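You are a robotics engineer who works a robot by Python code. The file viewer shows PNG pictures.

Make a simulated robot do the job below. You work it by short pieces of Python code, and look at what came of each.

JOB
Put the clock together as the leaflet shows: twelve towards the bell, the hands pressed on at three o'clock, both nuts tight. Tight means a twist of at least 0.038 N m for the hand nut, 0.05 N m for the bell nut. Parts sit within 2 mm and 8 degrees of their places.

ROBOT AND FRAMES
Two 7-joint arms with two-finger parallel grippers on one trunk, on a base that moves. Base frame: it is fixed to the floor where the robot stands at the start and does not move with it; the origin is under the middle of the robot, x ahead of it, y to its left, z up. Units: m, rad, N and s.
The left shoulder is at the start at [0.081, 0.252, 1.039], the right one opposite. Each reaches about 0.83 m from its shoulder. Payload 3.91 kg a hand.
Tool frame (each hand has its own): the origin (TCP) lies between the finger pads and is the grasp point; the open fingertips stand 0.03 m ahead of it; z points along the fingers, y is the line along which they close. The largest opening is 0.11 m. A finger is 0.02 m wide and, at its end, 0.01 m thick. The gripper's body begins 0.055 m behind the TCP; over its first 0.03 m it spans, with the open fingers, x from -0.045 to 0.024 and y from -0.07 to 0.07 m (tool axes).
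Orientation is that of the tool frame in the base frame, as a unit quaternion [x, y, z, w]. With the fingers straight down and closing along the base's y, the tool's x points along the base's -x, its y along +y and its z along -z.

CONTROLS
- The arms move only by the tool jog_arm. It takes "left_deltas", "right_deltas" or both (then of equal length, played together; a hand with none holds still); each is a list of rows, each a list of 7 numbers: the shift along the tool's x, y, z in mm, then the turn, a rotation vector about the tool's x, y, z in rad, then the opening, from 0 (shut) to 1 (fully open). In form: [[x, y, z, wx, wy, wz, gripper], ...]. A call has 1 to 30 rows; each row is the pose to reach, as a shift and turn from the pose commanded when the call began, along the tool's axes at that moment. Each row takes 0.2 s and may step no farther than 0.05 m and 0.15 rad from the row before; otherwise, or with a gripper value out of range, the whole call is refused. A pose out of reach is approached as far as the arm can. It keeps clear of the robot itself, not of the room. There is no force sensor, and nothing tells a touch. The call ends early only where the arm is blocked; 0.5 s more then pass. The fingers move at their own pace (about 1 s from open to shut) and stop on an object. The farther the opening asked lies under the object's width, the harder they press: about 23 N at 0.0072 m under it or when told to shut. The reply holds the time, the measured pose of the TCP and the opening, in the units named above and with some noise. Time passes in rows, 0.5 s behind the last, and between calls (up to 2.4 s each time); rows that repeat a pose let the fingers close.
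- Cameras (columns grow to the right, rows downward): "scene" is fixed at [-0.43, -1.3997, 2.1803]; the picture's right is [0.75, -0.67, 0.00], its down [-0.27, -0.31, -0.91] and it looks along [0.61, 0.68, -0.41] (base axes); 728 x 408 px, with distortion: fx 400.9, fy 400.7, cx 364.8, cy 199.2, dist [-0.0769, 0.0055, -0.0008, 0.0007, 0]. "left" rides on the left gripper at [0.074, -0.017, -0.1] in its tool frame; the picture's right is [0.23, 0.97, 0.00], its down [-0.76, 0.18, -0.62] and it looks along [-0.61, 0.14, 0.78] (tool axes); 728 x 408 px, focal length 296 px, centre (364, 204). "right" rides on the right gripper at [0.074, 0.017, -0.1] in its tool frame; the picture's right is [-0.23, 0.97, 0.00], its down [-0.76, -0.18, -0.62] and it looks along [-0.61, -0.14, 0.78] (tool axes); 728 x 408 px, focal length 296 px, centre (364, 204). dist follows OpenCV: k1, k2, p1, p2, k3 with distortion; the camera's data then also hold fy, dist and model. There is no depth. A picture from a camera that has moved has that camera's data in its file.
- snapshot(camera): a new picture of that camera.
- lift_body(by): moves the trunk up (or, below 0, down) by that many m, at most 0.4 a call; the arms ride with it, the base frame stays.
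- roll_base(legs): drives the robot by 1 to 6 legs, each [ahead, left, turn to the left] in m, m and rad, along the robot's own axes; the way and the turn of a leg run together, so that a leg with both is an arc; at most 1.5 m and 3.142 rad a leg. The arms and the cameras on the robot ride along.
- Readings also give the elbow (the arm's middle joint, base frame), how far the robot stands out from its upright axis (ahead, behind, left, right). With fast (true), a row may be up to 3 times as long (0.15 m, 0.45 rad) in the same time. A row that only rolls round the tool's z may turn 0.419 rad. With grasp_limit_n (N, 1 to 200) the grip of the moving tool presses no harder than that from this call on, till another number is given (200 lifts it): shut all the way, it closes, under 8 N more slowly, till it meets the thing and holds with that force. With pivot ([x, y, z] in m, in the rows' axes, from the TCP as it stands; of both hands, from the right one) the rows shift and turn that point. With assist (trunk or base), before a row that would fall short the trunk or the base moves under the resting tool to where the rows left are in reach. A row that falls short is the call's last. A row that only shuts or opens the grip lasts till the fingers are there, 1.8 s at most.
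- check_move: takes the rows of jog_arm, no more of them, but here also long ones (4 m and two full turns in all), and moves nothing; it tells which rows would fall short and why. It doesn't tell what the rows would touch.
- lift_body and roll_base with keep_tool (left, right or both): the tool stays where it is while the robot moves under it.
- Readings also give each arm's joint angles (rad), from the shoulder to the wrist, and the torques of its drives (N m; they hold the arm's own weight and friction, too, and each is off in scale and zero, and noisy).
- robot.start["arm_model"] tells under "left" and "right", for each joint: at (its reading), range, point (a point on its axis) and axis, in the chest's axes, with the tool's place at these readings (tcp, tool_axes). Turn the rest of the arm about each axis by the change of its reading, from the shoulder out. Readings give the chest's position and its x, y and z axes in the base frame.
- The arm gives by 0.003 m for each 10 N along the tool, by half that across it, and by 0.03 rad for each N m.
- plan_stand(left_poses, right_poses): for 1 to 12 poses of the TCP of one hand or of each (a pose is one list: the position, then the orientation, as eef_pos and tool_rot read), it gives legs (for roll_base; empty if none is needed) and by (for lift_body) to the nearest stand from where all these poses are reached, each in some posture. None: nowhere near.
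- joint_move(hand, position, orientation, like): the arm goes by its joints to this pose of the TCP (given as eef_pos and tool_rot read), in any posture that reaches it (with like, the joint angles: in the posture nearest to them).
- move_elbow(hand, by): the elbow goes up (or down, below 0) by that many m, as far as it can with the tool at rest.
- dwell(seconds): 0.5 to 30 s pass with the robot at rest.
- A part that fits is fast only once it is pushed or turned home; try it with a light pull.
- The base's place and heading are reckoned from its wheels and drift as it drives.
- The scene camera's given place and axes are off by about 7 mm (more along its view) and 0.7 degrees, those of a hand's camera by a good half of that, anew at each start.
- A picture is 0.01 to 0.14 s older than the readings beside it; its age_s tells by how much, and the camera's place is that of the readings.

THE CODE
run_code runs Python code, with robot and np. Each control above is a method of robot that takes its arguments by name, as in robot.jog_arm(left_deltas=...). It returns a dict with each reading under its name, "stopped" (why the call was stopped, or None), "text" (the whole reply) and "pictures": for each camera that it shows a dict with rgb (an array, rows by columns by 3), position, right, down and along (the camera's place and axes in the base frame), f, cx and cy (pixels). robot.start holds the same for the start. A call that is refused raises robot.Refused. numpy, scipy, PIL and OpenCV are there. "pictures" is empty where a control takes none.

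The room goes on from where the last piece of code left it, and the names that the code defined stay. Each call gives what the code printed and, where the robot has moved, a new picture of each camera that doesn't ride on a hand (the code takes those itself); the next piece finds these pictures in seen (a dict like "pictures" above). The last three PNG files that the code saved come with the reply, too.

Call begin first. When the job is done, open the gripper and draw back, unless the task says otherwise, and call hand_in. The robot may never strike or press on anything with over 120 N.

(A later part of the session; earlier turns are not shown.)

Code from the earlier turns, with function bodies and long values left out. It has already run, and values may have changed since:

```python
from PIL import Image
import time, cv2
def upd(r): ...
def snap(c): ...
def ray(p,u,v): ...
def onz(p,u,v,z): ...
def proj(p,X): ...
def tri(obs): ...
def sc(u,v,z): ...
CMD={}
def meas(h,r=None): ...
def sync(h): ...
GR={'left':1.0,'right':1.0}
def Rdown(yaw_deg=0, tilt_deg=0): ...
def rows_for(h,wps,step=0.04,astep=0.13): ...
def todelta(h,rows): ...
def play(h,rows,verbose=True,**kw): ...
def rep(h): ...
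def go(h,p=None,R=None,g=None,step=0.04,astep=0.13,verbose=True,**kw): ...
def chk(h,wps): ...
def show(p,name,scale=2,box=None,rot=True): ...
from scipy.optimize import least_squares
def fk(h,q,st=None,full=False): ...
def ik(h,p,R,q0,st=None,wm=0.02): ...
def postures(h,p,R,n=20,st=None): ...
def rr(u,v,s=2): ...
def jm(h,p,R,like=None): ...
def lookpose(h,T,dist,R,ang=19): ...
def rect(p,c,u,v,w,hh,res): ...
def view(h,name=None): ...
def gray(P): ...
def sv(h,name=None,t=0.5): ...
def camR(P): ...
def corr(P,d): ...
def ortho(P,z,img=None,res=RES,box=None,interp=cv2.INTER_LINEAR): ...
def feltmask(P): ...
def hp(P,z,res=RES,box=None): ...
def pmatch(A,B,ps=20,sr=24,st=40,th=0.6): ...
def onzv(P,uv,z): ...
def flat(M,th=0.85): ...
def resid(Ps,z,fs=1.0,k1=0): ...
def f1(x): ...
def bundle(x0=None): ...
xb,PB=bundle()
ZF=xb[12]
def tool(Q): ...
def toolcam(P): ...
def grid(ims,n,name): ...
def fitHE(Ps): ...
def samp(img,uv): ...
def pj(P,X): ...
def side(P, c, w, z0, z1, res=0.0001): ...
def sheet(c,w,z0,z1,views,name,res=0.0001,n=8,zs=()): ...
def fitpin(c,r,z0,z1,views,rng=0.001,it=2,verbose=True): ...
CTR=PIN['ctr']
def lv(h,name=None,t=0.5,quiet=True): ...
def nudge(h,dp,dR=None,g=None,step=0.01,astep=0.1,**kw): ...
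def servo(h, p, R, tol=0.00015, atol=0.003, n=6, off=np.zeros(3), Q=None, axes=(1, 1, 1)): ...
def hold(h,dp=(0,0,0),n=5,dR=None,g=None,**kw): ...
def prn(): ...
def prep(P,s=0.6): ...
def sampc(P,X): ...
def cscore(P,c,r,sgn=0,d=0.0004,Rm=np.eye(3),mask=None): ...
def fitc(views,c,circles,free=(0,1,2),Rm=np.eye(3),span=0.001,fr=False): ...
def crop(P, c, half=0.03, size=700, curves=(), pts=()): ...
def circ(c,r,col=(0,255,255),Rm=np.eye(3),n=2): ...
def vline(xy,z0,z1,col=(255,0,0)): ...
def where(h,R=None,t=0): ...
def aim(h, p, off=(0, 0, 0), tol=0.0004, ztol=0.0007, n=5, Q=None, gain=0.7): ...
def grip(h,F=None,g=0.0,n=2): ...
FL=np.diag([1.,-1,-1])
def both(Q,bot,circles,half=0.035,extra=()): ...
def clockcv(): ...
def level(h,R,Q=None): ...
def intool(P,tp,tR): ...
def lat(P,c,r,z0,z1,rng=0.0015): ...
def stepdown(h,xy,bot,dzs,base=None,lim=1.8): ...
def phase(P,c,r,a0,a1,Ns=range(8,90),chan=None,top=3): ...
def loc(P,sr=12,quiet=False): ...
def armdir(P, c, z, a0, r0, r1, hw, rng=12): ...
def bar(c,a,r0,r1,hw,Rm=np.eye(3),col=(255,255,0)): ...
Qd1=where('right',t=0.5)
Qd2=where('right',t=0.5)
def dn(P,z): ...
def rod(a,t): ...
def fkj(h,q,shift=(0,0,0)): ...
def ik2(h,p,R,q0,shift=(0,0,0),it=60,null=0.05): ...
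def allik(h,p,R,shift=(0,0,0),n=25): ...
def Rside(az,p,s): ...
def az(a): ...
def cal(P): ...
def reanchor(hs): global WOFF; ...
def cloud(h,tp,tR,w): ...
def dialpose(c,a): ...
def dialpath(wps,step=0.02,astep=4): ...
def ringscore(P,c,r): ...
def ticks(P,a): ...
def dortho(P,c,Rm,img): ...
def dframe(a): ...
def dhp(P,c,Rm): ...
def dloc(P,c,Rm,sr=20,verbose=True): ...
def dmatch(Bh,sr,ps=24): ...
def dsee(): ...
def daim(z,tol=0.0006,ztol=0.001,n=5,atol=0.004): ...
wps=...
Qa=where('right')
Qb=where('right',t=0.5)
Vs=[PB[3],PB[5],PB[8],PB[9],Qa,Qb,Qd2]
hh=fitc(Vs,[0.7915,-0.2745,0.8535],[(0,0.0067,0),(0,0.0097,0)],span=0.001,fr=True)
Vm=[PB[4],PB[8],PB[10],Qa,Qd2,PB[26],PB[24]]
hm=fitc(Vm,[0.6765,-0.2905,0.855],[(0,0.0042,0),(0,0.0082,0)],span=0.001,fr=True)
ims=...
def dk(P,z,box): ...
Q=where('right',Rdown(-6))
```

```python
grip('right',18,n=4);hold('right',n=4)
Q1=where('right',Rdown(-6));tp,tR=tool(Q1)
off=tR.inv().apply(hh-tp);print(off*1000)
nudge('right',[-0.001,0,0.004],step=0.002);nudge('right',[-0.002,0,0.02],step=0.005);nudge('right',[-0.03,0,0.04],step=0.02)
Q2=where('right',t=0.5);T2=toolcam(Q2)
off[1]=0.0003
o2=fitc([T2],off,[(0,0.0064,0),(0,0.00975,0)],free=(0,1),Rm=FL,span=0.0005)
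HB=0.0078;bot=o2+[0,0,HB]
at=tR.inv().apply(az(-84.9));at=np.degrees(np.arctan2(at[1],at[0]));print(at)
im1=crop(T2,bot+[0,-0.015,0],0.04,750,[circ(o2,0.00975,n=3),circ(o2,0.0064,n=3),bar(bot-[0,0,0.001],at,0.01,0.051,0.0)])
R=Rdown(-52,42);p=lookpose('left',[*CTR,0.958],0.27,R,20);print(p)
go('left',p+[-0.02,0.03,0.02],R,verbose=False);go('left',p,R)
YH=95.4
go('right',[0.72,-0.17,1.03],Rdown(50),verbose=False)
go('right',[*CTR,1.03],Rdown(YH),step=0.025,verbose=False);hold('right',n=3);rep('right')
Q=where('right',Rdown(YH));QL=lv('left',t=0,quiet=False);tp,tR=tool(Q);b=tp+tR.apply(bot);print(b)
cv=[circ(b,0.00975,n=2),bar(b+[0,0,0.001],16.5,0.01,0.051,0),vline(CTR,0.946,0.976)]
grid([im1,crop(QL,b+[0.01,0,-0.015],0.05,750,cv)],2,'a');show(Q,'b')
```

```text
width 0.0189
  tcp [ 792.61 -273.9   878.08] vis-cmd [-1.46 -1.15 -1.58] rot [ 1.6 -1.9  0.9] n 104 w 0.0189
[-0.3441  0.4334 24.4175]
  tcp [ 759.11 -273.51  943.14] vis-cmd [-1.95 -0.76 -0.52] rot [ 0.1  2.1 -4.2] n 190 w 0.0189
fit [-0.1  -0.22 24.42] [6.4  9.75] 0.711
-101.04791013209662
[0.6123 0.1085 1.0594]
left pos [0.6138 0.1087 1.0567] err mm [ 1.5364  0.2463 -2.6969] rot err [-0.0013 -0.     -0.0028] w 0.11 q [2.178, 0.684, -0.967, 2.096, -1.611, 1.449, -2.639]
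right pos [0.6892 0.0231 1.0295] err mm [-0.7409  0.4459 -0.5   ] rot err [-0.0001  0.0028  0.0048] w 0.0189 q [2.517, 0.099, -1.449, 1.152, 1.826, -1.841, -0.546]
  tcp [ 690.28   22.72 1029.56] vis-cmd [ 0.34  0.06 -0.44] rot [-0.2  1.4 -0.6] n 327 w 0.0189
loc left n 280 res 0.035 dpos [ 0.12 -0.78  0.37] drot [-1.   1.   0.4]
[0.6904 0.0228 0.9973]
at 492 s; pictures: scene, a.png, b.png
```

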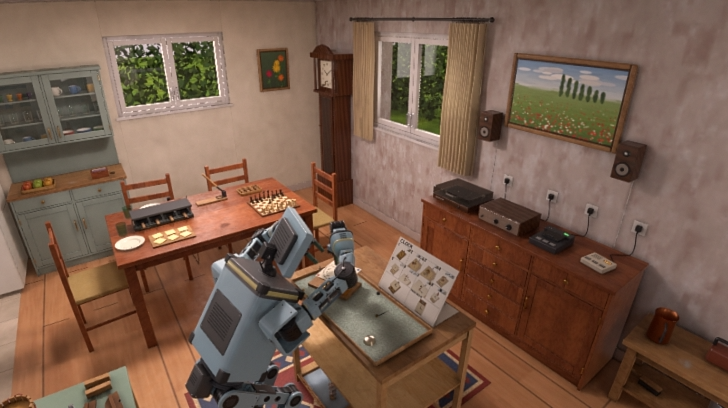

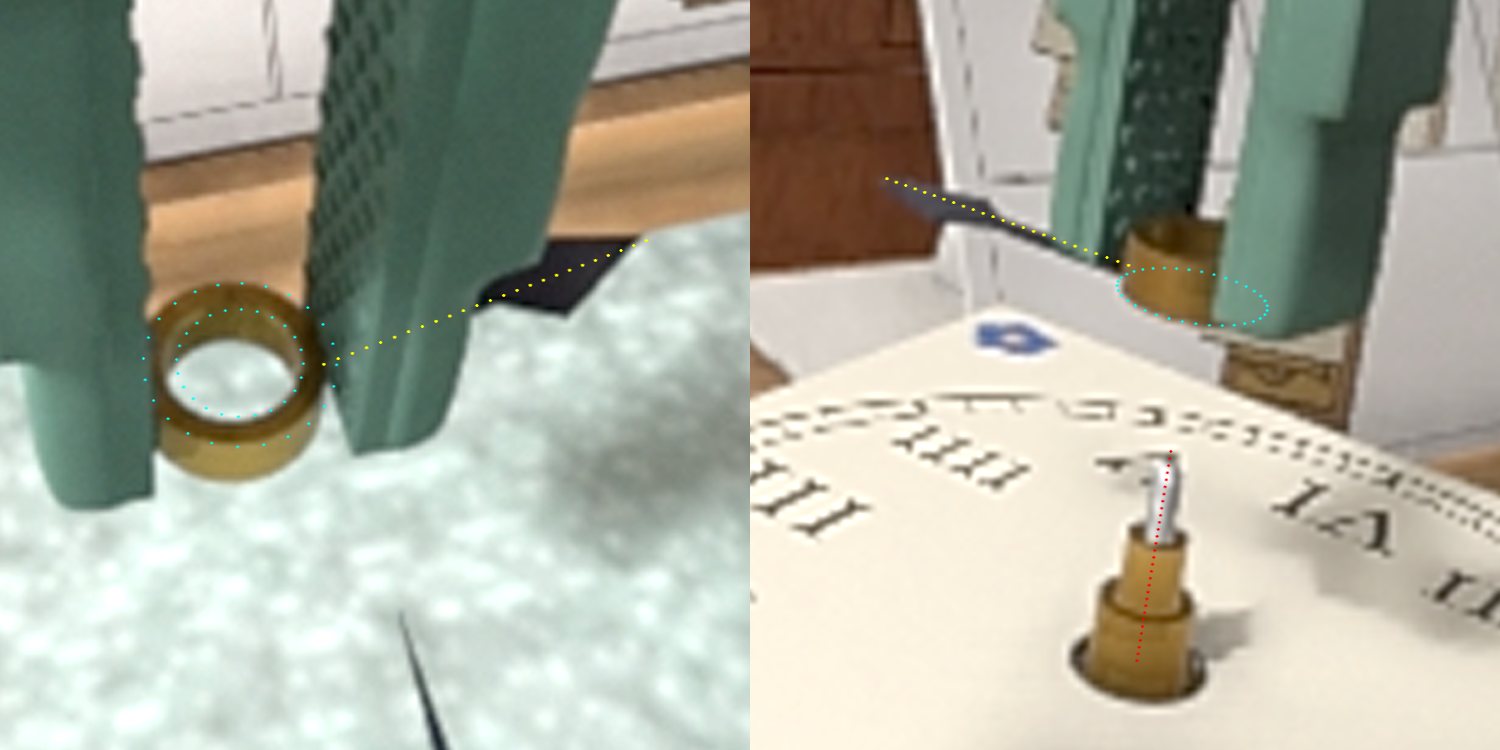

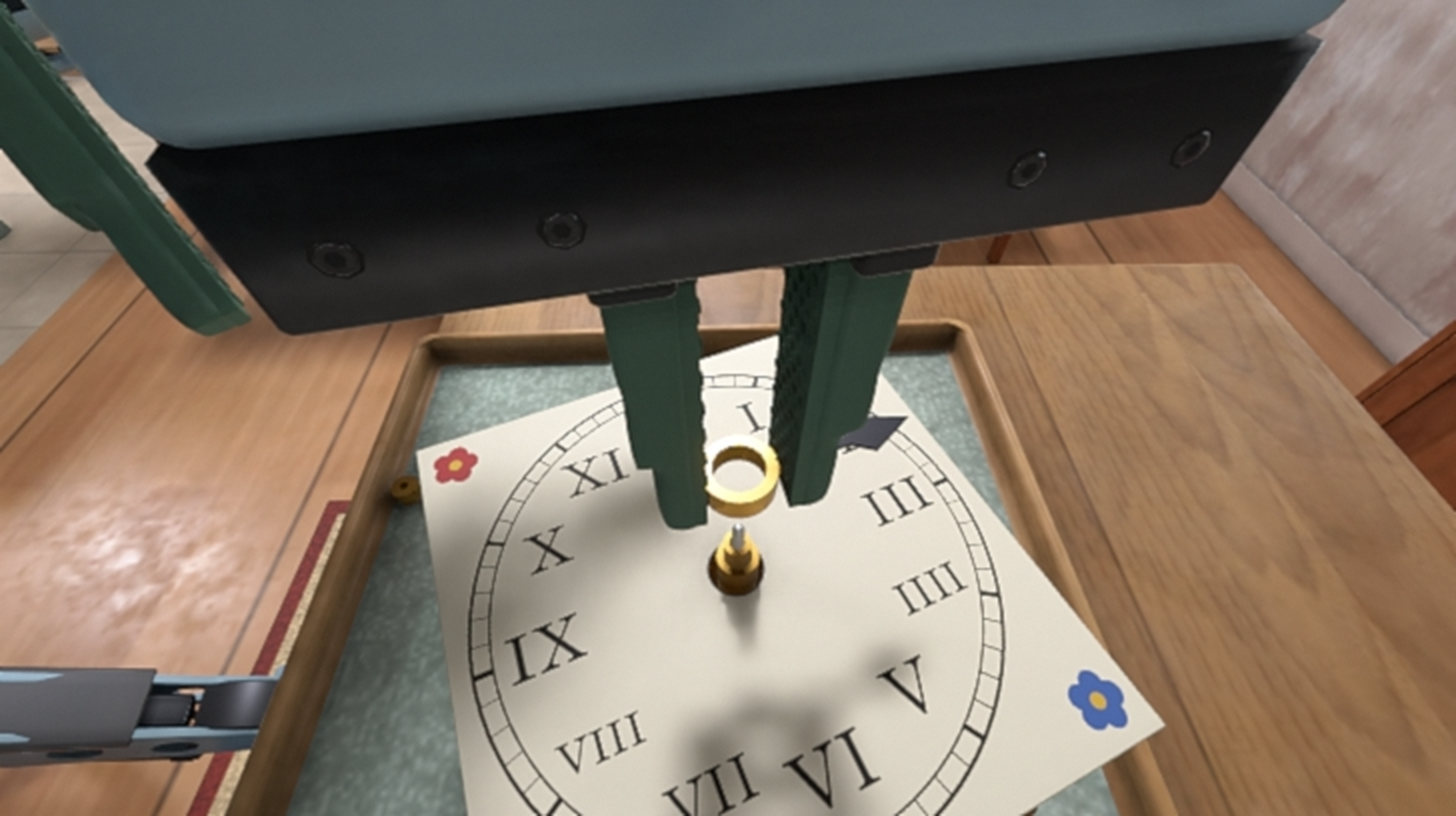

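```python
TR=toolcam(Q)
o2=fitc([TR],off,[(0,0.0064,1)],free=(0,1),Rm=FL,span=0.0005,fr=True)
o2=np.array([-0.0003,0.0004,off[2]]);bot=o2+[0,0,HB]
im1=crop(TR,bot,0.018,750,[circ(o2,0.00975,n=2),circ(o2,0.0064,n=2),circ(bot,0.0064,(255,0,0),n=2)])
im2=crop(T2,bot,0.018,750,[circ(o2,0.00975,n=2),circ(o2,0.0064,n=2),circ(bot,0.0064,(255,0,0),n=2)])
grid([im1,im2],2,'b')
aim('right',[*CTR,0.980],bot,tol=0.001,ztol=0.002)
aim('right',[*CTR,0.966],bot,tol=0.001,ztol=0.0015)
Q=aim('right',[*CTR,0.957],bot,tol=0.0004,ztol=0.0007,n=7)
tp,tR=tool(Q);b=tp+tR.apply(bot)
QL=both(Q,bot,[(0,0.00975),(HB,0.00975)],half=0.03,extra=[vline(CTR,0.946,0.976),circ([*CTR,0.9553],0.0063,(255,0,0),n=3)])
```

```text
fit [-0.26  0.56 24.42] [6.55] 0.54
  aim err [  0.11  -0.3  -17.31] n 331
  aim err [ 0.61 -0.53 -0.35] n 241
  aim err [  0.54  -0.54 -14.39] n 242
  aim err [0.98 0.49 0.32] n 172
  aim err [-0.03  0.37  0.06] n 169
  aim err [-0.1   0.29 -9.01] n 170
  aim err [-0.11  0.45  0.66] n 135
  aim err [ 0.03  0.41 -1.25] n 138
  aim err [-0.5  -0.06  0.5 ] n 127
  aim err [ 0.41 -0.85 -0.04] n 131
  aim err [ 0.48 -0.64  0.32] n 130
  aim err [-0.43 -0.1  -0.66] n 132
  aim err [ 0.08  0.36 -0.15] n 134
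at 500 s; pictures: scene, b.png, a.png
```

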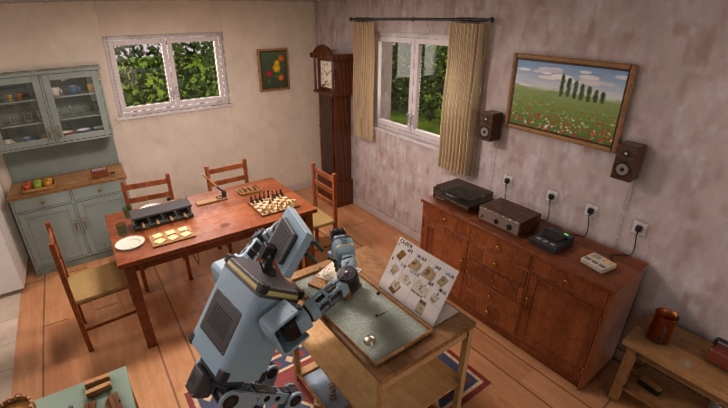

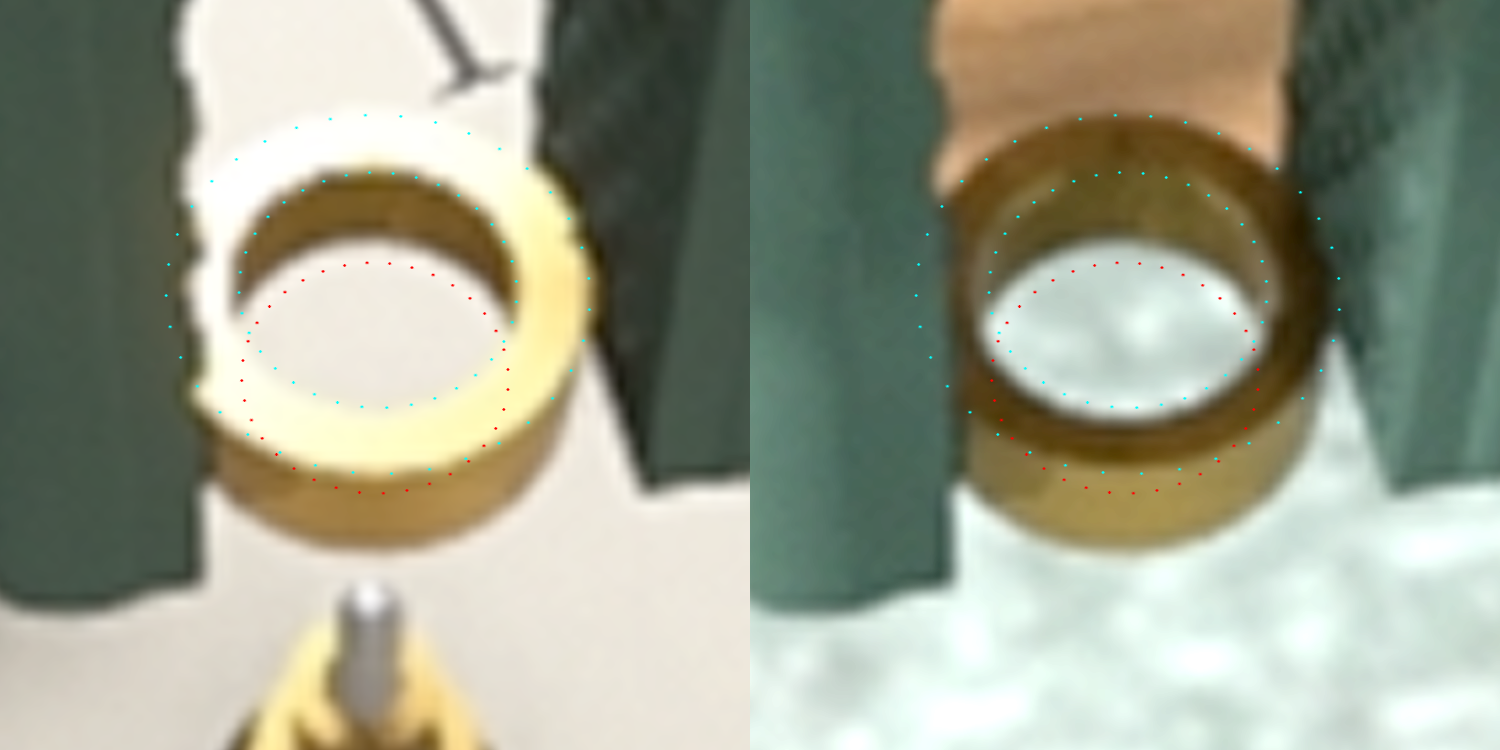

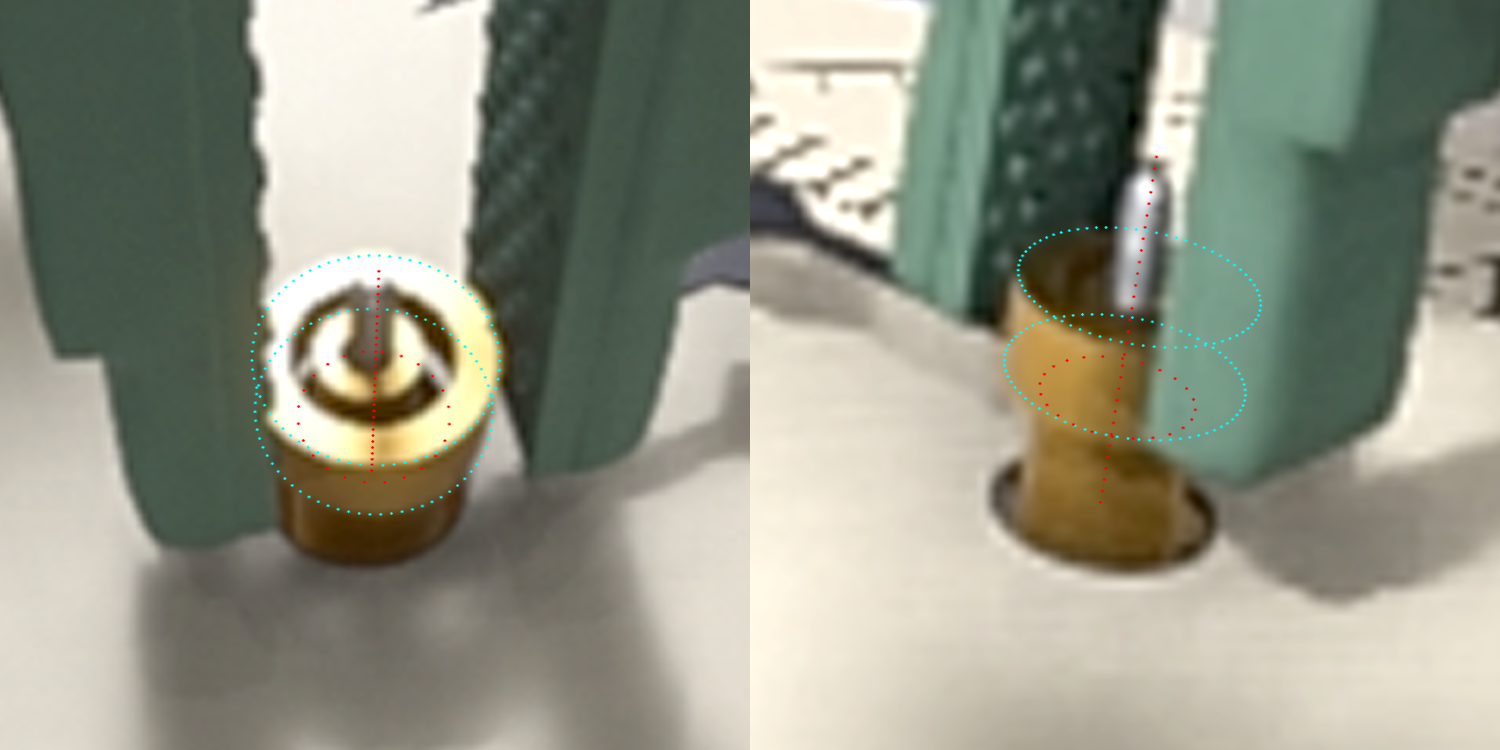

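```python
base=(tool(Q)[0]-CMD['right'][0])[2]*1000;print(base)
Q=stepdown('right',CTR,bot,[1.5]*6,base=base,lim=2.2)
QL=both(Q,bot,[(0,0.00975),(HB,0.00975)],half=0.03,extra=[vline(CTR,0.946,0.976),circ([*CTR,0.9553],0.0063,(255,0,0),n=3)])
```

```text
0.17475936632183053
  bottom z 955.81 lat [-0.17 -0.26] vis-cmd [-0.91  0.2   0.34] rot [ 1.1 -0.8 -1.5] w 0.0189 tq [18.51, 1.83, 5.67, -0.84]
  bottom z 954.95 lat [-0.25 -0.13] vis-cmd [-1.04  0.35  0.97] rot [ 0.6 -2.2 -1. ] w 0.0189 tq [18.89, 1.81, 5.77, -1.11]
  bottom z 953.42 lat [-0.22  0.45] vis-cmd [-1.06  1.07  0.95] rot [-3.8 -3.8  0.6] w 0.0189 tq [18.72, 1.8, 5.69, -0.87]
  bottom z 951.82 lat [0.03 0.48] vis-cmd [-0.75  1.13  0.85] rot [-4.7 -1.7  0. ] w 0.0189 tq [18.4, 1.76, 5.71, -0.74]
  bottom z 948.98 lat [-0.26 -0.  ] vis-cmd [-1.04  0.52 -0.49] rot [-0.7 -1.9 -1.6] w 0.0189 tq [18.79, 1.74, 5.72, -0.86]
  bottom z 947.18 lat [-0.12  0.09] vis-cmd [-0.8   0.6  -0.79] rot [-0.2  1.2 -1.2] w 0.0189 tq [18.78, 1.73, 5.75, -0.78]
at 503 s; pictures: scene, a.png
```

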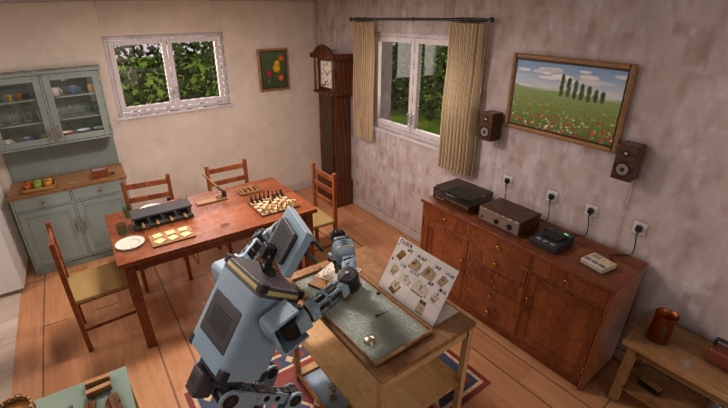

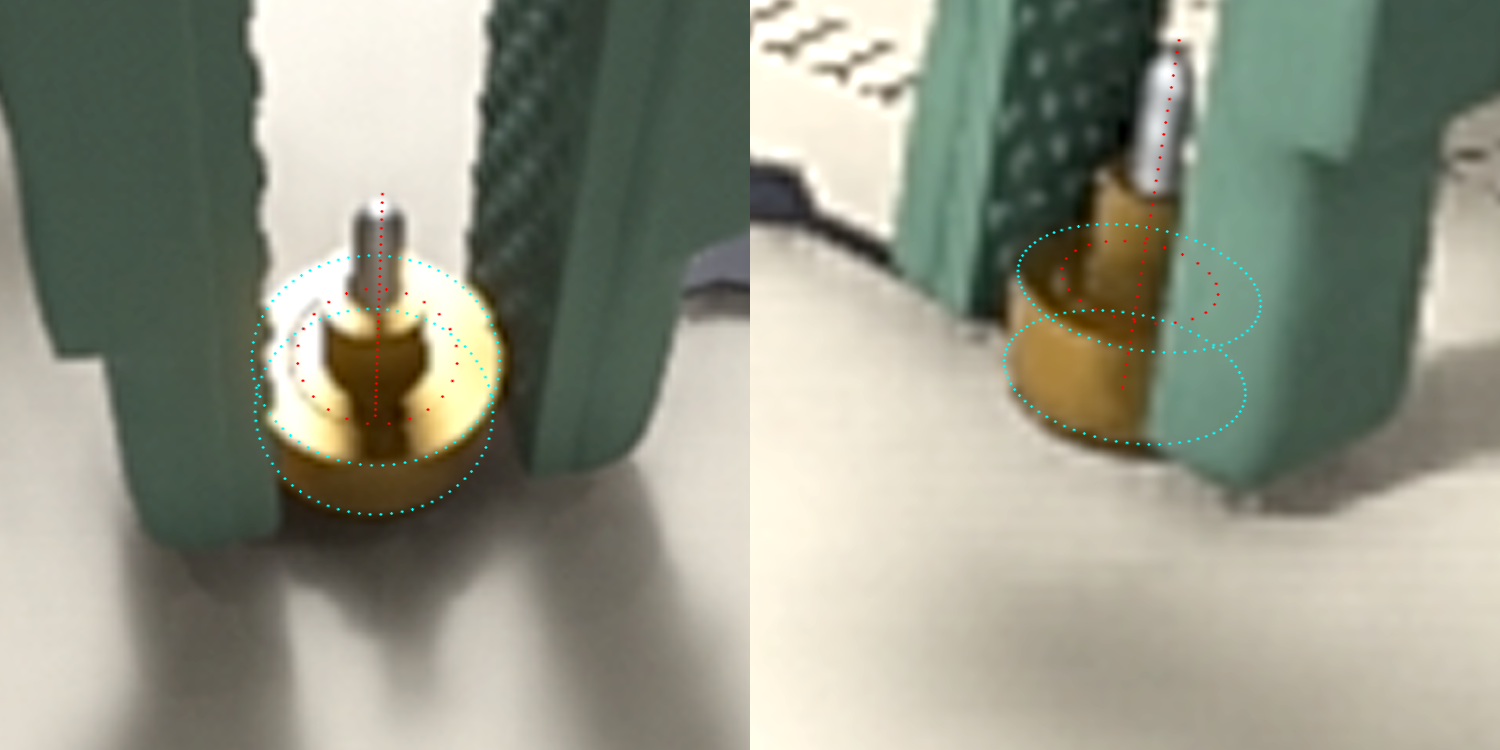

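```python
DIAL=[np.array([0.68945,0.0226,0.94557]),dframe(106.47)]
_loc=loc
def loc(P,sr=12,quiet=False):
    Q=_loc(P,sr,quiet)
    if P['h']=='right' and np.linalg.norm(P['position'][:2]-CTR)<0.13 and P['position'][2]>1.0:
        try:
            for it in range(2):
                m=dmatch(dhp(Q,*DIAL),10 if it==0 else 4)
                if len(m)<40: return Q
                X=DIAL[0]+m[:,:3]@DIAL[1].T;uv=m[:,3:5];Q0=Q
                fu=Q0.get('uv');Xf=onzv(Q0,fu,ZF) if fu is not None and Q0['ok'] and it==0 else (Xf if it else None)
                def f(d):
                    C=corr(Q0,d);r=(proj(C,X)-uv).ravel()
                    return r if Xf is None else np.r_[r,0.3*(proj(C,Xf)-fu).ravel()]
                s=least_squares(f,np.zeros(6),loss='cauchy',f_scale=0.3,x_scale=0.001);Q=corr(Q0,s.x)
            Q['ok']=True;Q['n']=(Q.get('n'),len(m))
        except Exception as ex: print('dial loc',ex)
    return Q
Q=where('right',Rdown(YH));tp,tR=tool(Q);print((tp+tR.apply(bot))*1000)
Q=stepdown('right',CTR,bot,[1.0]*5,base=-0.2,lim=2.5)
QL=both(Q,bot,[(0,0.00975),(HB,0.00975)],half=0.03,extra=[vline(CTR,0.946,0.976),circ([*CTR,0.9553],0.0063,(255,0,0),n=3)])
```

```text
tcp [690.37  22.29 979.38] vis-cmd [-0.72  0.39 -0.81] rot [ 0.7  1.2 -1.4] n (113, 313) w 0.0189
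[689.8996  22.5686 947.1676]
  bottom z 946.58 lat [-0.07 -0.07] vis-cmd [-0.77  0.39 -0.39] rot [ 1.2  0.8 -1.4] w 0.0189 tq [18.06, 1.28, 5.34, -1.18]
  bottom z 947.23 lat [ 0.02 -0.28] vis-cmd [-0.66  0.16  1.25] rot [ 2.   1.3 -0.8] w 0.0189 tq [16.79, 1.64, 4.39, -1.07]
  bottom z 947.22 lat [ 0.03 -0.28] vis-cmd [-0.64  0.15  2.25] rot [ 2.3  1.6 -0.7] w 0.0189 tq [16.94, 1.54, 4.35, -1.11]
  bottom z 947.21 lat [ 0.02 -0.28] vis-cmd [-0.7   0.15  3.24] rot [ 2.1 -0.2 -1.6] w 0.0189 tq [14.45, 0.93, 3.53, -0.06]
  resistance
at 505 s; pictures: scene, a.png
```

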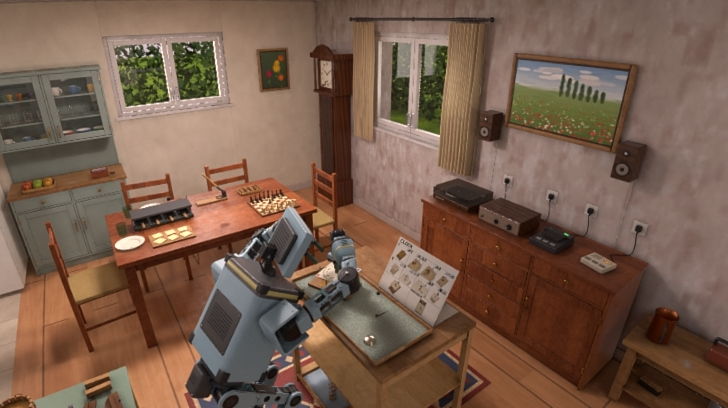

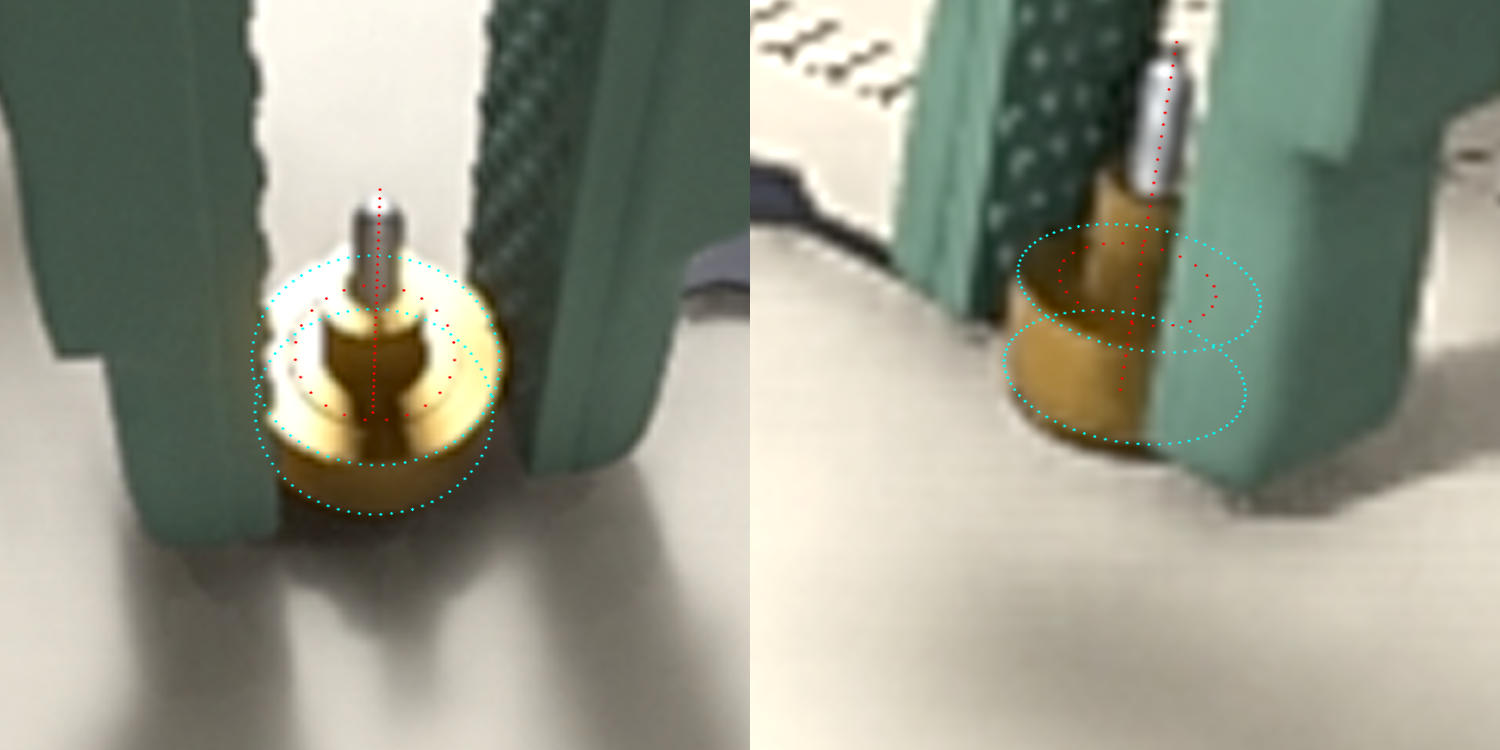

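```python
Q=stepdown('right',CTR,bot,[-2,-1.5,-1,-1])
QL=both(Q,bot,[(0,0.00975),(HB,0.00975)],half=0.03,extra=[vline(CTR,0.946,0.976),circ([*CTR,0.9553],0.0063,(255,0,0),n=3)])
```

```text
bottom z 947.20 lat [ 0.04 -0.27] vis-cmd [-0.66  0.18  1.23] rot [ 1.6  0.7 -1.3] w 0.0189 tq [16.83, 2.01, 4.54, -0.76]
  bottom z 947.53 lat [ 0.09 -0.38] vis-cmd [-0.6   0.13  0.05] rot [-0.3  1.2 -1.5] w 0.0189 tq [17.76, 0.63, 5.03, -0.99]
  bottom z 947.52 lat [ 0.09 -0.37] vis-cmd [-0.6   0.12 -0.95] rot [ 0.2  1.1 -1.4] w 0.0189 tq [18.92, 1.4, 5.72, -0.71]
  bottom z 947.53 lat [ 0.09 -0.38] vis-cmd [-0.6   0.1  -1.95] rot [ 0.5  1.  -1.5] w 0.0189 tq [20.29, 1.2, 6.64, -1.22]
at 507 s; pictures: scene, a.png
```

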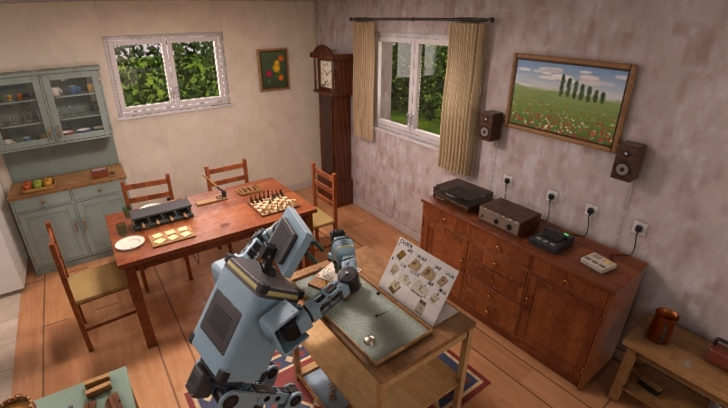

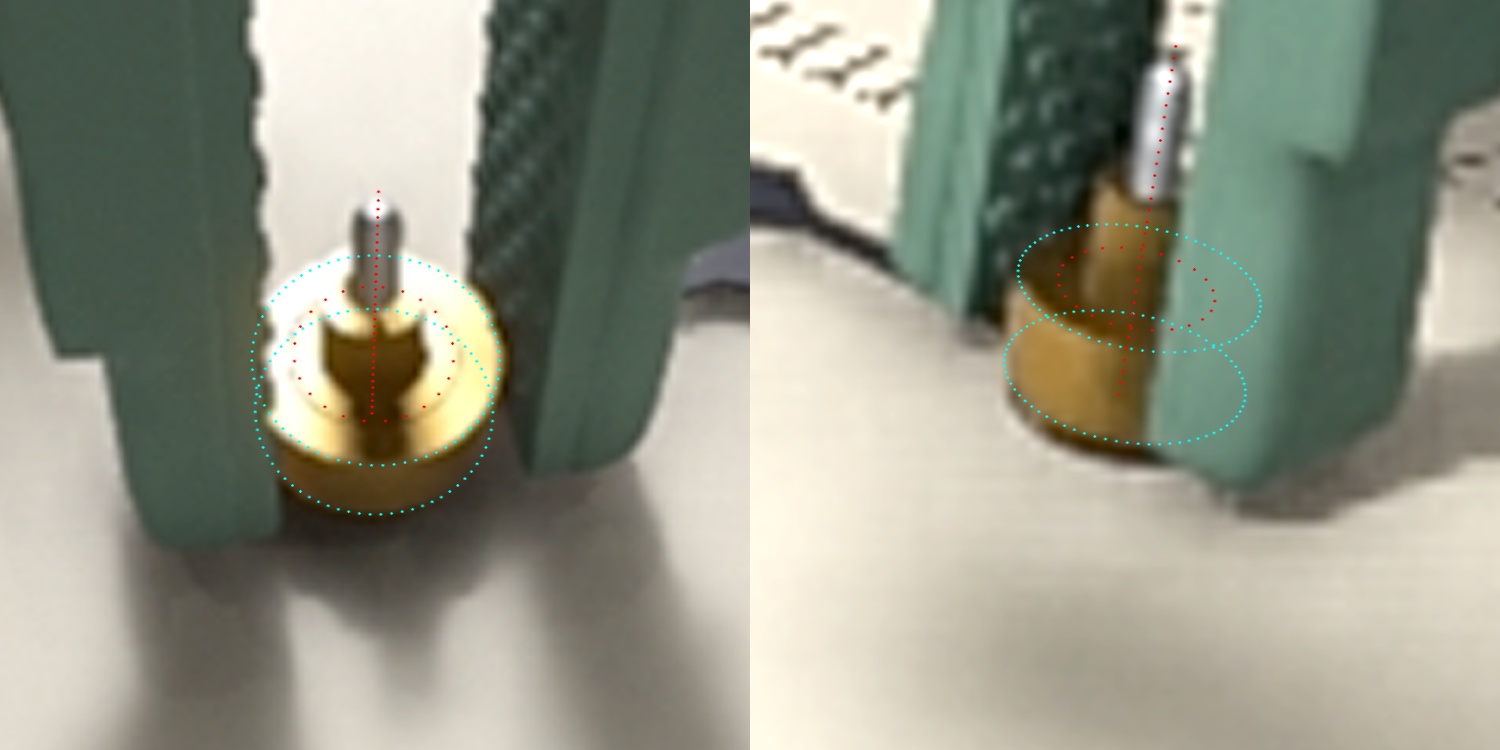

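```python
hold('right',[0,0,-0.0013],n=2)
grip('right',g=0.28)
nudge('right',[0,0,0.03],step=0.01);nudge('right',[0,0,0.03],step=0.02)
Q=where('right',t=0.5);QL=lv('left',t=0)
print('hour hand az',armdir(Q,CTR,0.948,16.5,0.012,0.03,0.0013),armdir(QL,CTR,0.948,16.5,0.012,0.03,0.0013))
Image.fromarray(np.hstack([dortho(P,DIAL[0]+[0,0,0.0025],DIAL[1],P['rgb'])[0] for P in (Q,QL)])).save('a.png')
print('minute az now',[armdir(P,hm,0.8468,-6,0.012,0.04,0.0019) for P in (Qa,PB[10],Qd1)])
go('right',[0.69,-0.17,1.03],Rdown(45),verbose=False)
go('right',[hm[0],hm[1],0.96],Rdown(-6),g=0.25,verbose=False)
go('right',[hm[0],hm[1],0.915],step=0.02,verbose=False);hold('right',n=2);Qb=where('right',Rdown(-6))
hm=fitc([PB[8],PB[10],Qa,Qd2,Qb],hm,[(0,0.0038,1),(0,0.0076,0)],span=0.0005);print(armdir(Qb,hm,0.8468,-6,0.012,0.04,0.0019))
level('right',Rdown(-6),Qb)
aim('right',[hm[0],hm[1],0.895],tol=0.001,ztol=0.002)
Q=aim('right',[hm[0],hm[1],0.8780],tol=0.0007,ztol=0.0005,n=7)
grid([crop(Q,hm+[0.01,0,0],0.04,800,[circ(hm,0.0076)])],1,'b')
```

```text
width 0.0305
  tcp [ 690.98   21.66 1039.72] vis-cmd [-0.11 -0.23 -0.67] rot [ 1.1  1.1 -1.4] n (343, 304) w 0.0305
hour hand az 15.599999999999962 16.19999999999996
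minute az now [np.float64(-7.699999999999854), np.float64(-7.799999999999855), np.float64(-7.799999999999855)]
  tcp [ 678.03 -288.17  914.57] vis-cmd [-0.94 -0.09 -0.43] rot [ 2.1  1.1 -2.3] n 339 w 0.0274
fit [ 679.06 -288.3   853.37] [3.8 7.6] 0.674
-6.999999999999844
  level [-2.1 -1.1  2.3]
  aim err [  0.98  -0.22 -19.66] n 341
  aim err [ 0.49 -0.08 -0.05] n 286
  aim err [  0.49  -0.08 -17.04] n 286
  aim err [-0.28  0.96 -0.07] n 218
  aim err [ 0.51  0.21 -1.2 ] n 227
  aim err [ 0.45  0.27 -0.14] n 223
at 521 s; pictures: scene, a.png, b.png
```

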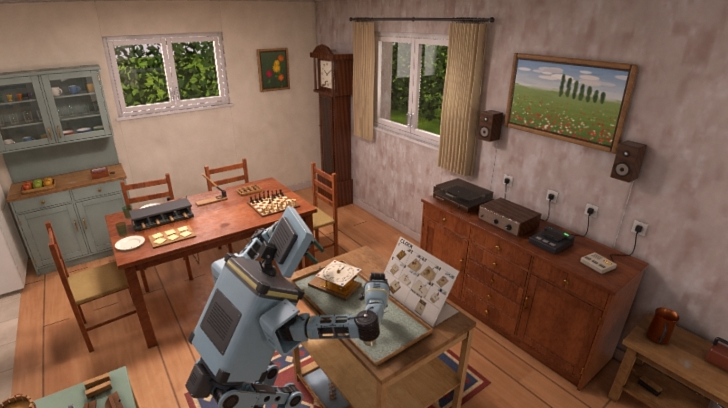

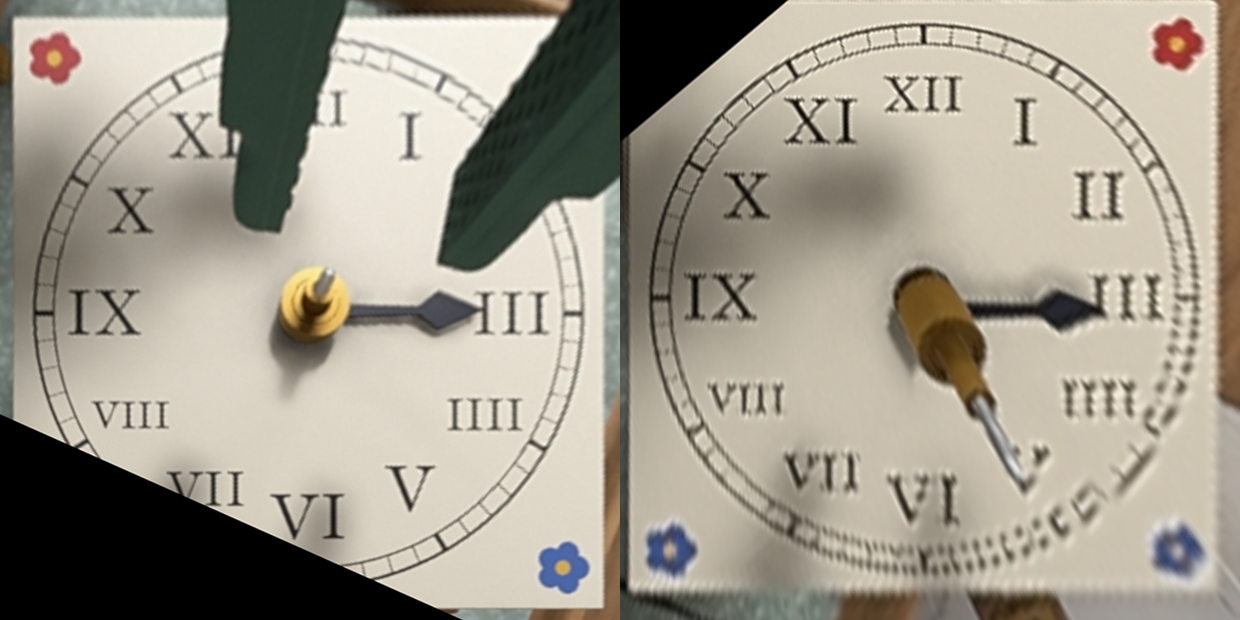

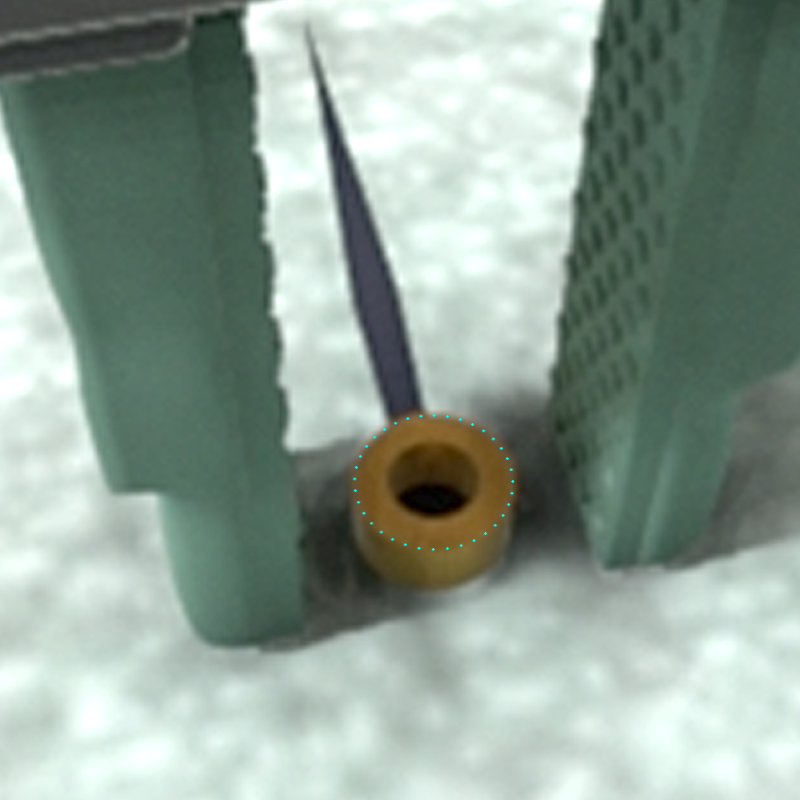

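```python
grip('right',18,n=4);hold('right',n=4)
Q1=where('right',Rdown(-6));tp,tR=tool(Q1)
hm[2]=0.8536
off=tR.inv().apply(hm-tp);print(off*1000)
nudge('right',[0,0,0.004],step=0.002);nudge('right',[0,0,0.02],step=0.005);nudge('right',[-0.01,0,0.05],step=0.02)
Q2=where('right',t=0.5);T2=toolcam(Q2)
off[1]=0.0004;bot=off+[0,0,HB]
YM=108
go('right',[0.68,-0.17,1.03],Rdown(55),verbose=False)
go('right',[*CTR,1.03],Rdown(YM),step=0.025,verbose=False);hold('right',n=3);rep('right')
Q=where('right',Rdown(YM));QL=lv('left',t=0);tp,tR=tool(Q);b=tp+tR.apply(bot);print(b)
TR=toolcam(Q);o2=fitc([TR],off,[(0,0.004,1)],free=(0,1),Rm=FL,span=0.0005,fr=True)
print('az',armdir(Q,b,b[2]+0.001,106.5,0.012,0.04,0.0019),armdir(QL,b,b[2]+0.001,106.5,0.012,0.04,0.0019))
cv=[circ(b,0.0076,n=2),circ(b+[0,0,HB],0.0076,n=2),circ(b+[0,0,HB],0.004,n=4),bar(b+[0,0,0.001],106.5,0.01,0.075,0),vline(CTR,0.946,0.976)]
grid([crop(Q,b+[0,0.02,0],0.04,750,cv),crop(QL,b+[-0.005,0.02,-0.01],0.05,750,cv)],2,'a')
```

```text
width 0.0149
  tcp [ 678.57 -288.6   878.08] vis-cmd [-2.04 -1.03  0.66] rot [ 1.9  1.1 -2.1] n 230 w 0.0149
[-0.4814  0.2981 24.4766]
  tcp [ 668.67 -288.59  952.31] vis-cmd [-1.93 -1.03  0.89] rot [ 4.1  2.4 -4.5] n 370 w 0.0149
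right pos [0.6895 0.0224 1.0308] err mm [-0.4409 -0.2541  0.8   ] rot err [ 0.0016 -0.0012 -0.0032] w 0.0149 q [2.524, 0.103, -1.447, 1.157, 1.829, -1.845, -0.756]
  tcp [ 688.75   22.1  1030.96] vis-cmd [-1.19 -0.55  0.96] rot [ 0.7 -0.7 -7.3] n (377, 298) w 0.0149
[0.6882 0.0225 0.9987]
fit [-0.36  0.53 24.48] [4.11] 0.593
az 113.8999999999989 107.69999999999925
at 532 s; pictures: scene, a.png
```

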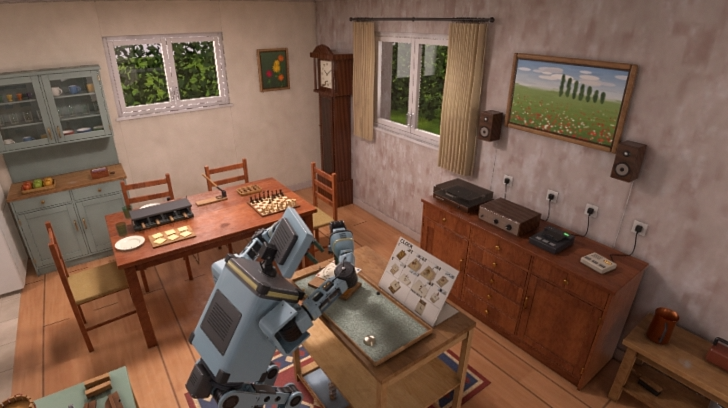

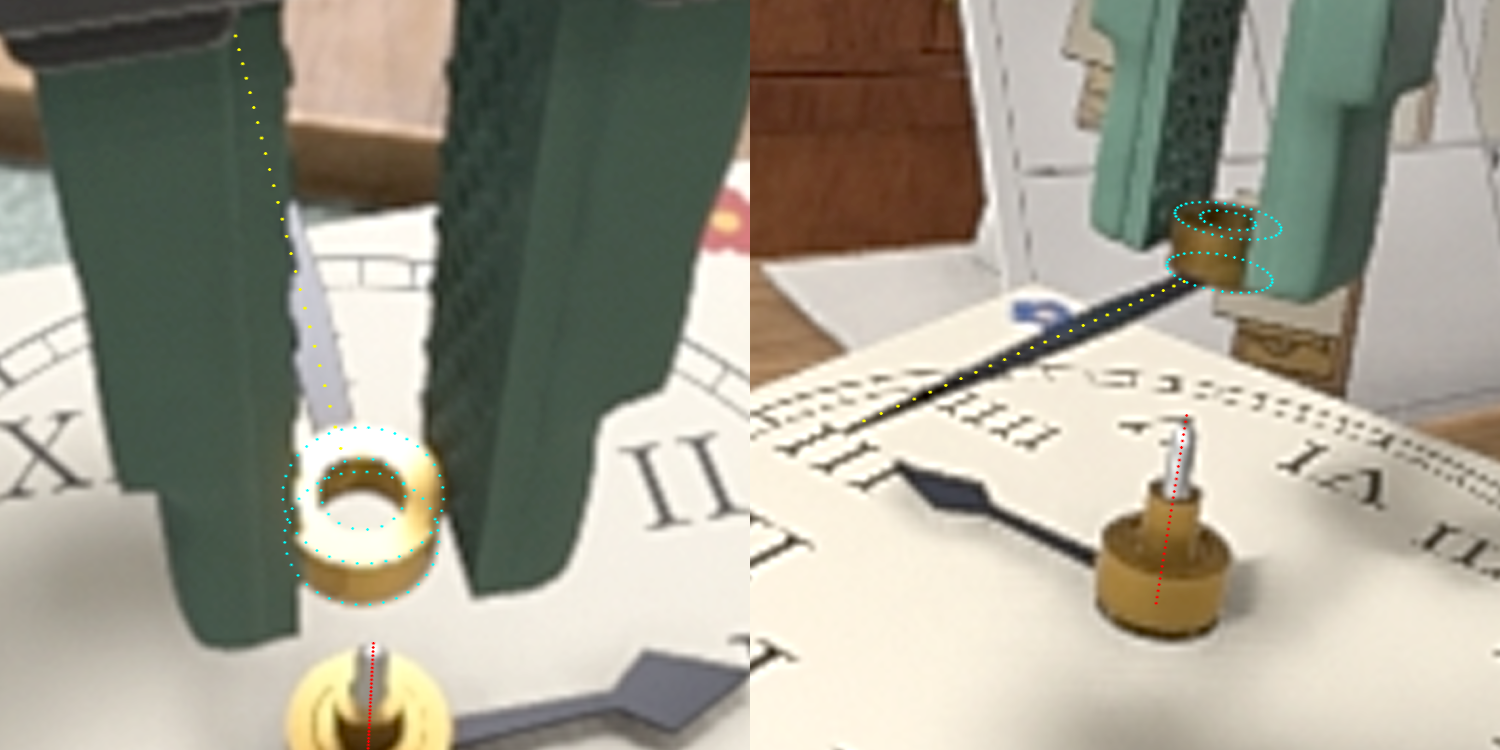

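```python
bot=np.array([-0.0004,0.00045,0.0323])
aim('right',[*CTR,0.980],bot,tol=0.0008,ztol=0.002)
aim('right',[*CTR,0.971],bot,tol=0.0008,ztol=0.0015)
Q=aim('right',[*CTR,0.9658],bot,tol=0.0004,ztol=0.0007,n=7)
base=(tool(Q)[0]-CMD['right'][0])[2]*1000;print(base)
Q=stepdown('right',CTR,bot,[1.5]*5+[1.0]*7,base=0.3,lim=2.3)
QL=both(Q,bot,[(0,0.0076),(HB,0.0076)],half=0.03,extra=[vline(CTR,0.946,0.976)])
```

```text
aim err [  1.72   0.28 -18.67] n (373, 298)
  aim err [-0.5  -0.59  0.79] n (269, 304)
  aim err [-0.5  -0.59 -8.21] n (266, 304)
  aim err [-0.08 -1.11  0.17] n (208, 302)
  aim err [ 0.59 -0.2   0.03] n (215, 304)
  aim err [ 0.6  -0.2  -5.18] n (214, 304)
  aim err [-0.9  -0.06  0.48] n (181, 308)
  aim err [-0.01  0.22 -0.35] n (184, 307)
0.04811179789832032
  bottom z 964.24 lat [0.15 0.02] vis-cmd [-0.46  1.09 -0.36] rot [ 0.2 -1.  -7.7] w 0.0149 tq [18.54, 1.94, 5.57, -0.86]
  bottom z 963.65 lat [-0.42 -0.61] vis-cmd [-1.06  0.42  0.55] rot [ 1.4 -1.6 -7.9] w 0.0149 tq [17.22, 0.81, 5.01, -0.88]
  bottom z 960.33 lat [ 0.2  -1.15] vis-cmd [-0.38 -0.08 -1.28] rot [ 0.4 -0.2 -7.2] w 0.0149 tq [18.89, 2.06, 5.64, -1.05]
  bottom z 959.24 lat [ 0.12 -1.08] vis-cmd [-0.49 -0.02 -0.86] rot [ 0.6 -0.8 -7.6] w 0.0149 tq [18.48, 1.86, 5.55, -0.74]
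  bottom z 956.69 lat [ 0.11 -1.01] vis-cmd [-0.5   0.05 -1.92] rot [ 0.5 -0.8 -7.5] w 0.0149 tq [18.75, 1.8, 5.74, -0.87]
  bottom z 955.66 lat [ 0.03 -0.97] vis-cmd [-0.58  0.1  -1.95] rot [ 0.4 -0.8 -7.4] w 0.0149 tq [18.7, 1.8, 5.6, -0.83]
  bottom z 955.66 lat [ 0.09 -1.07] vis-cmd [-0.51  0.   -0.94] rot [ 0.5 -0.8 -7.5] w 0.0149 tq [19.05, 1.57, 5.68, -0.97]
  bottom z 955.80 lat [ 0.05 -0.73] vis-cmd [-0.57  0.31  0.19] rot [ 1.5 -1.1 -7.6] w 0.0149 tq [17.88, 0.84, 4.71, -1.04]
  bottom z 955.77 lat [ 0.05 -0.73] vis-cmd [-0.65  0.26  1.17] rot [ 2.9 -3.6 -7.7] w 0.0149 tq [16.81, 1.22, 4.4, -0.37]
  bottom z 955.77 lat [ 0.06 -0.72] vis-cmd [-0.64  0.28  2.17] rot [ 2.5 -3.6 -8. ] w 0.0149 tq [15.83, 0.65, 4.0, -0.49]
  bottom z 955.78 lat [ 0.06 -0.72] vis-cmd [-0.65  0.28  3.17] rot [ 2.3 -4.1 -7.9] w 0.0149 tq [14.78, 0.38, 3.55, -0.56]
  resistance
at 543 s; pictures: scene, a.png
```

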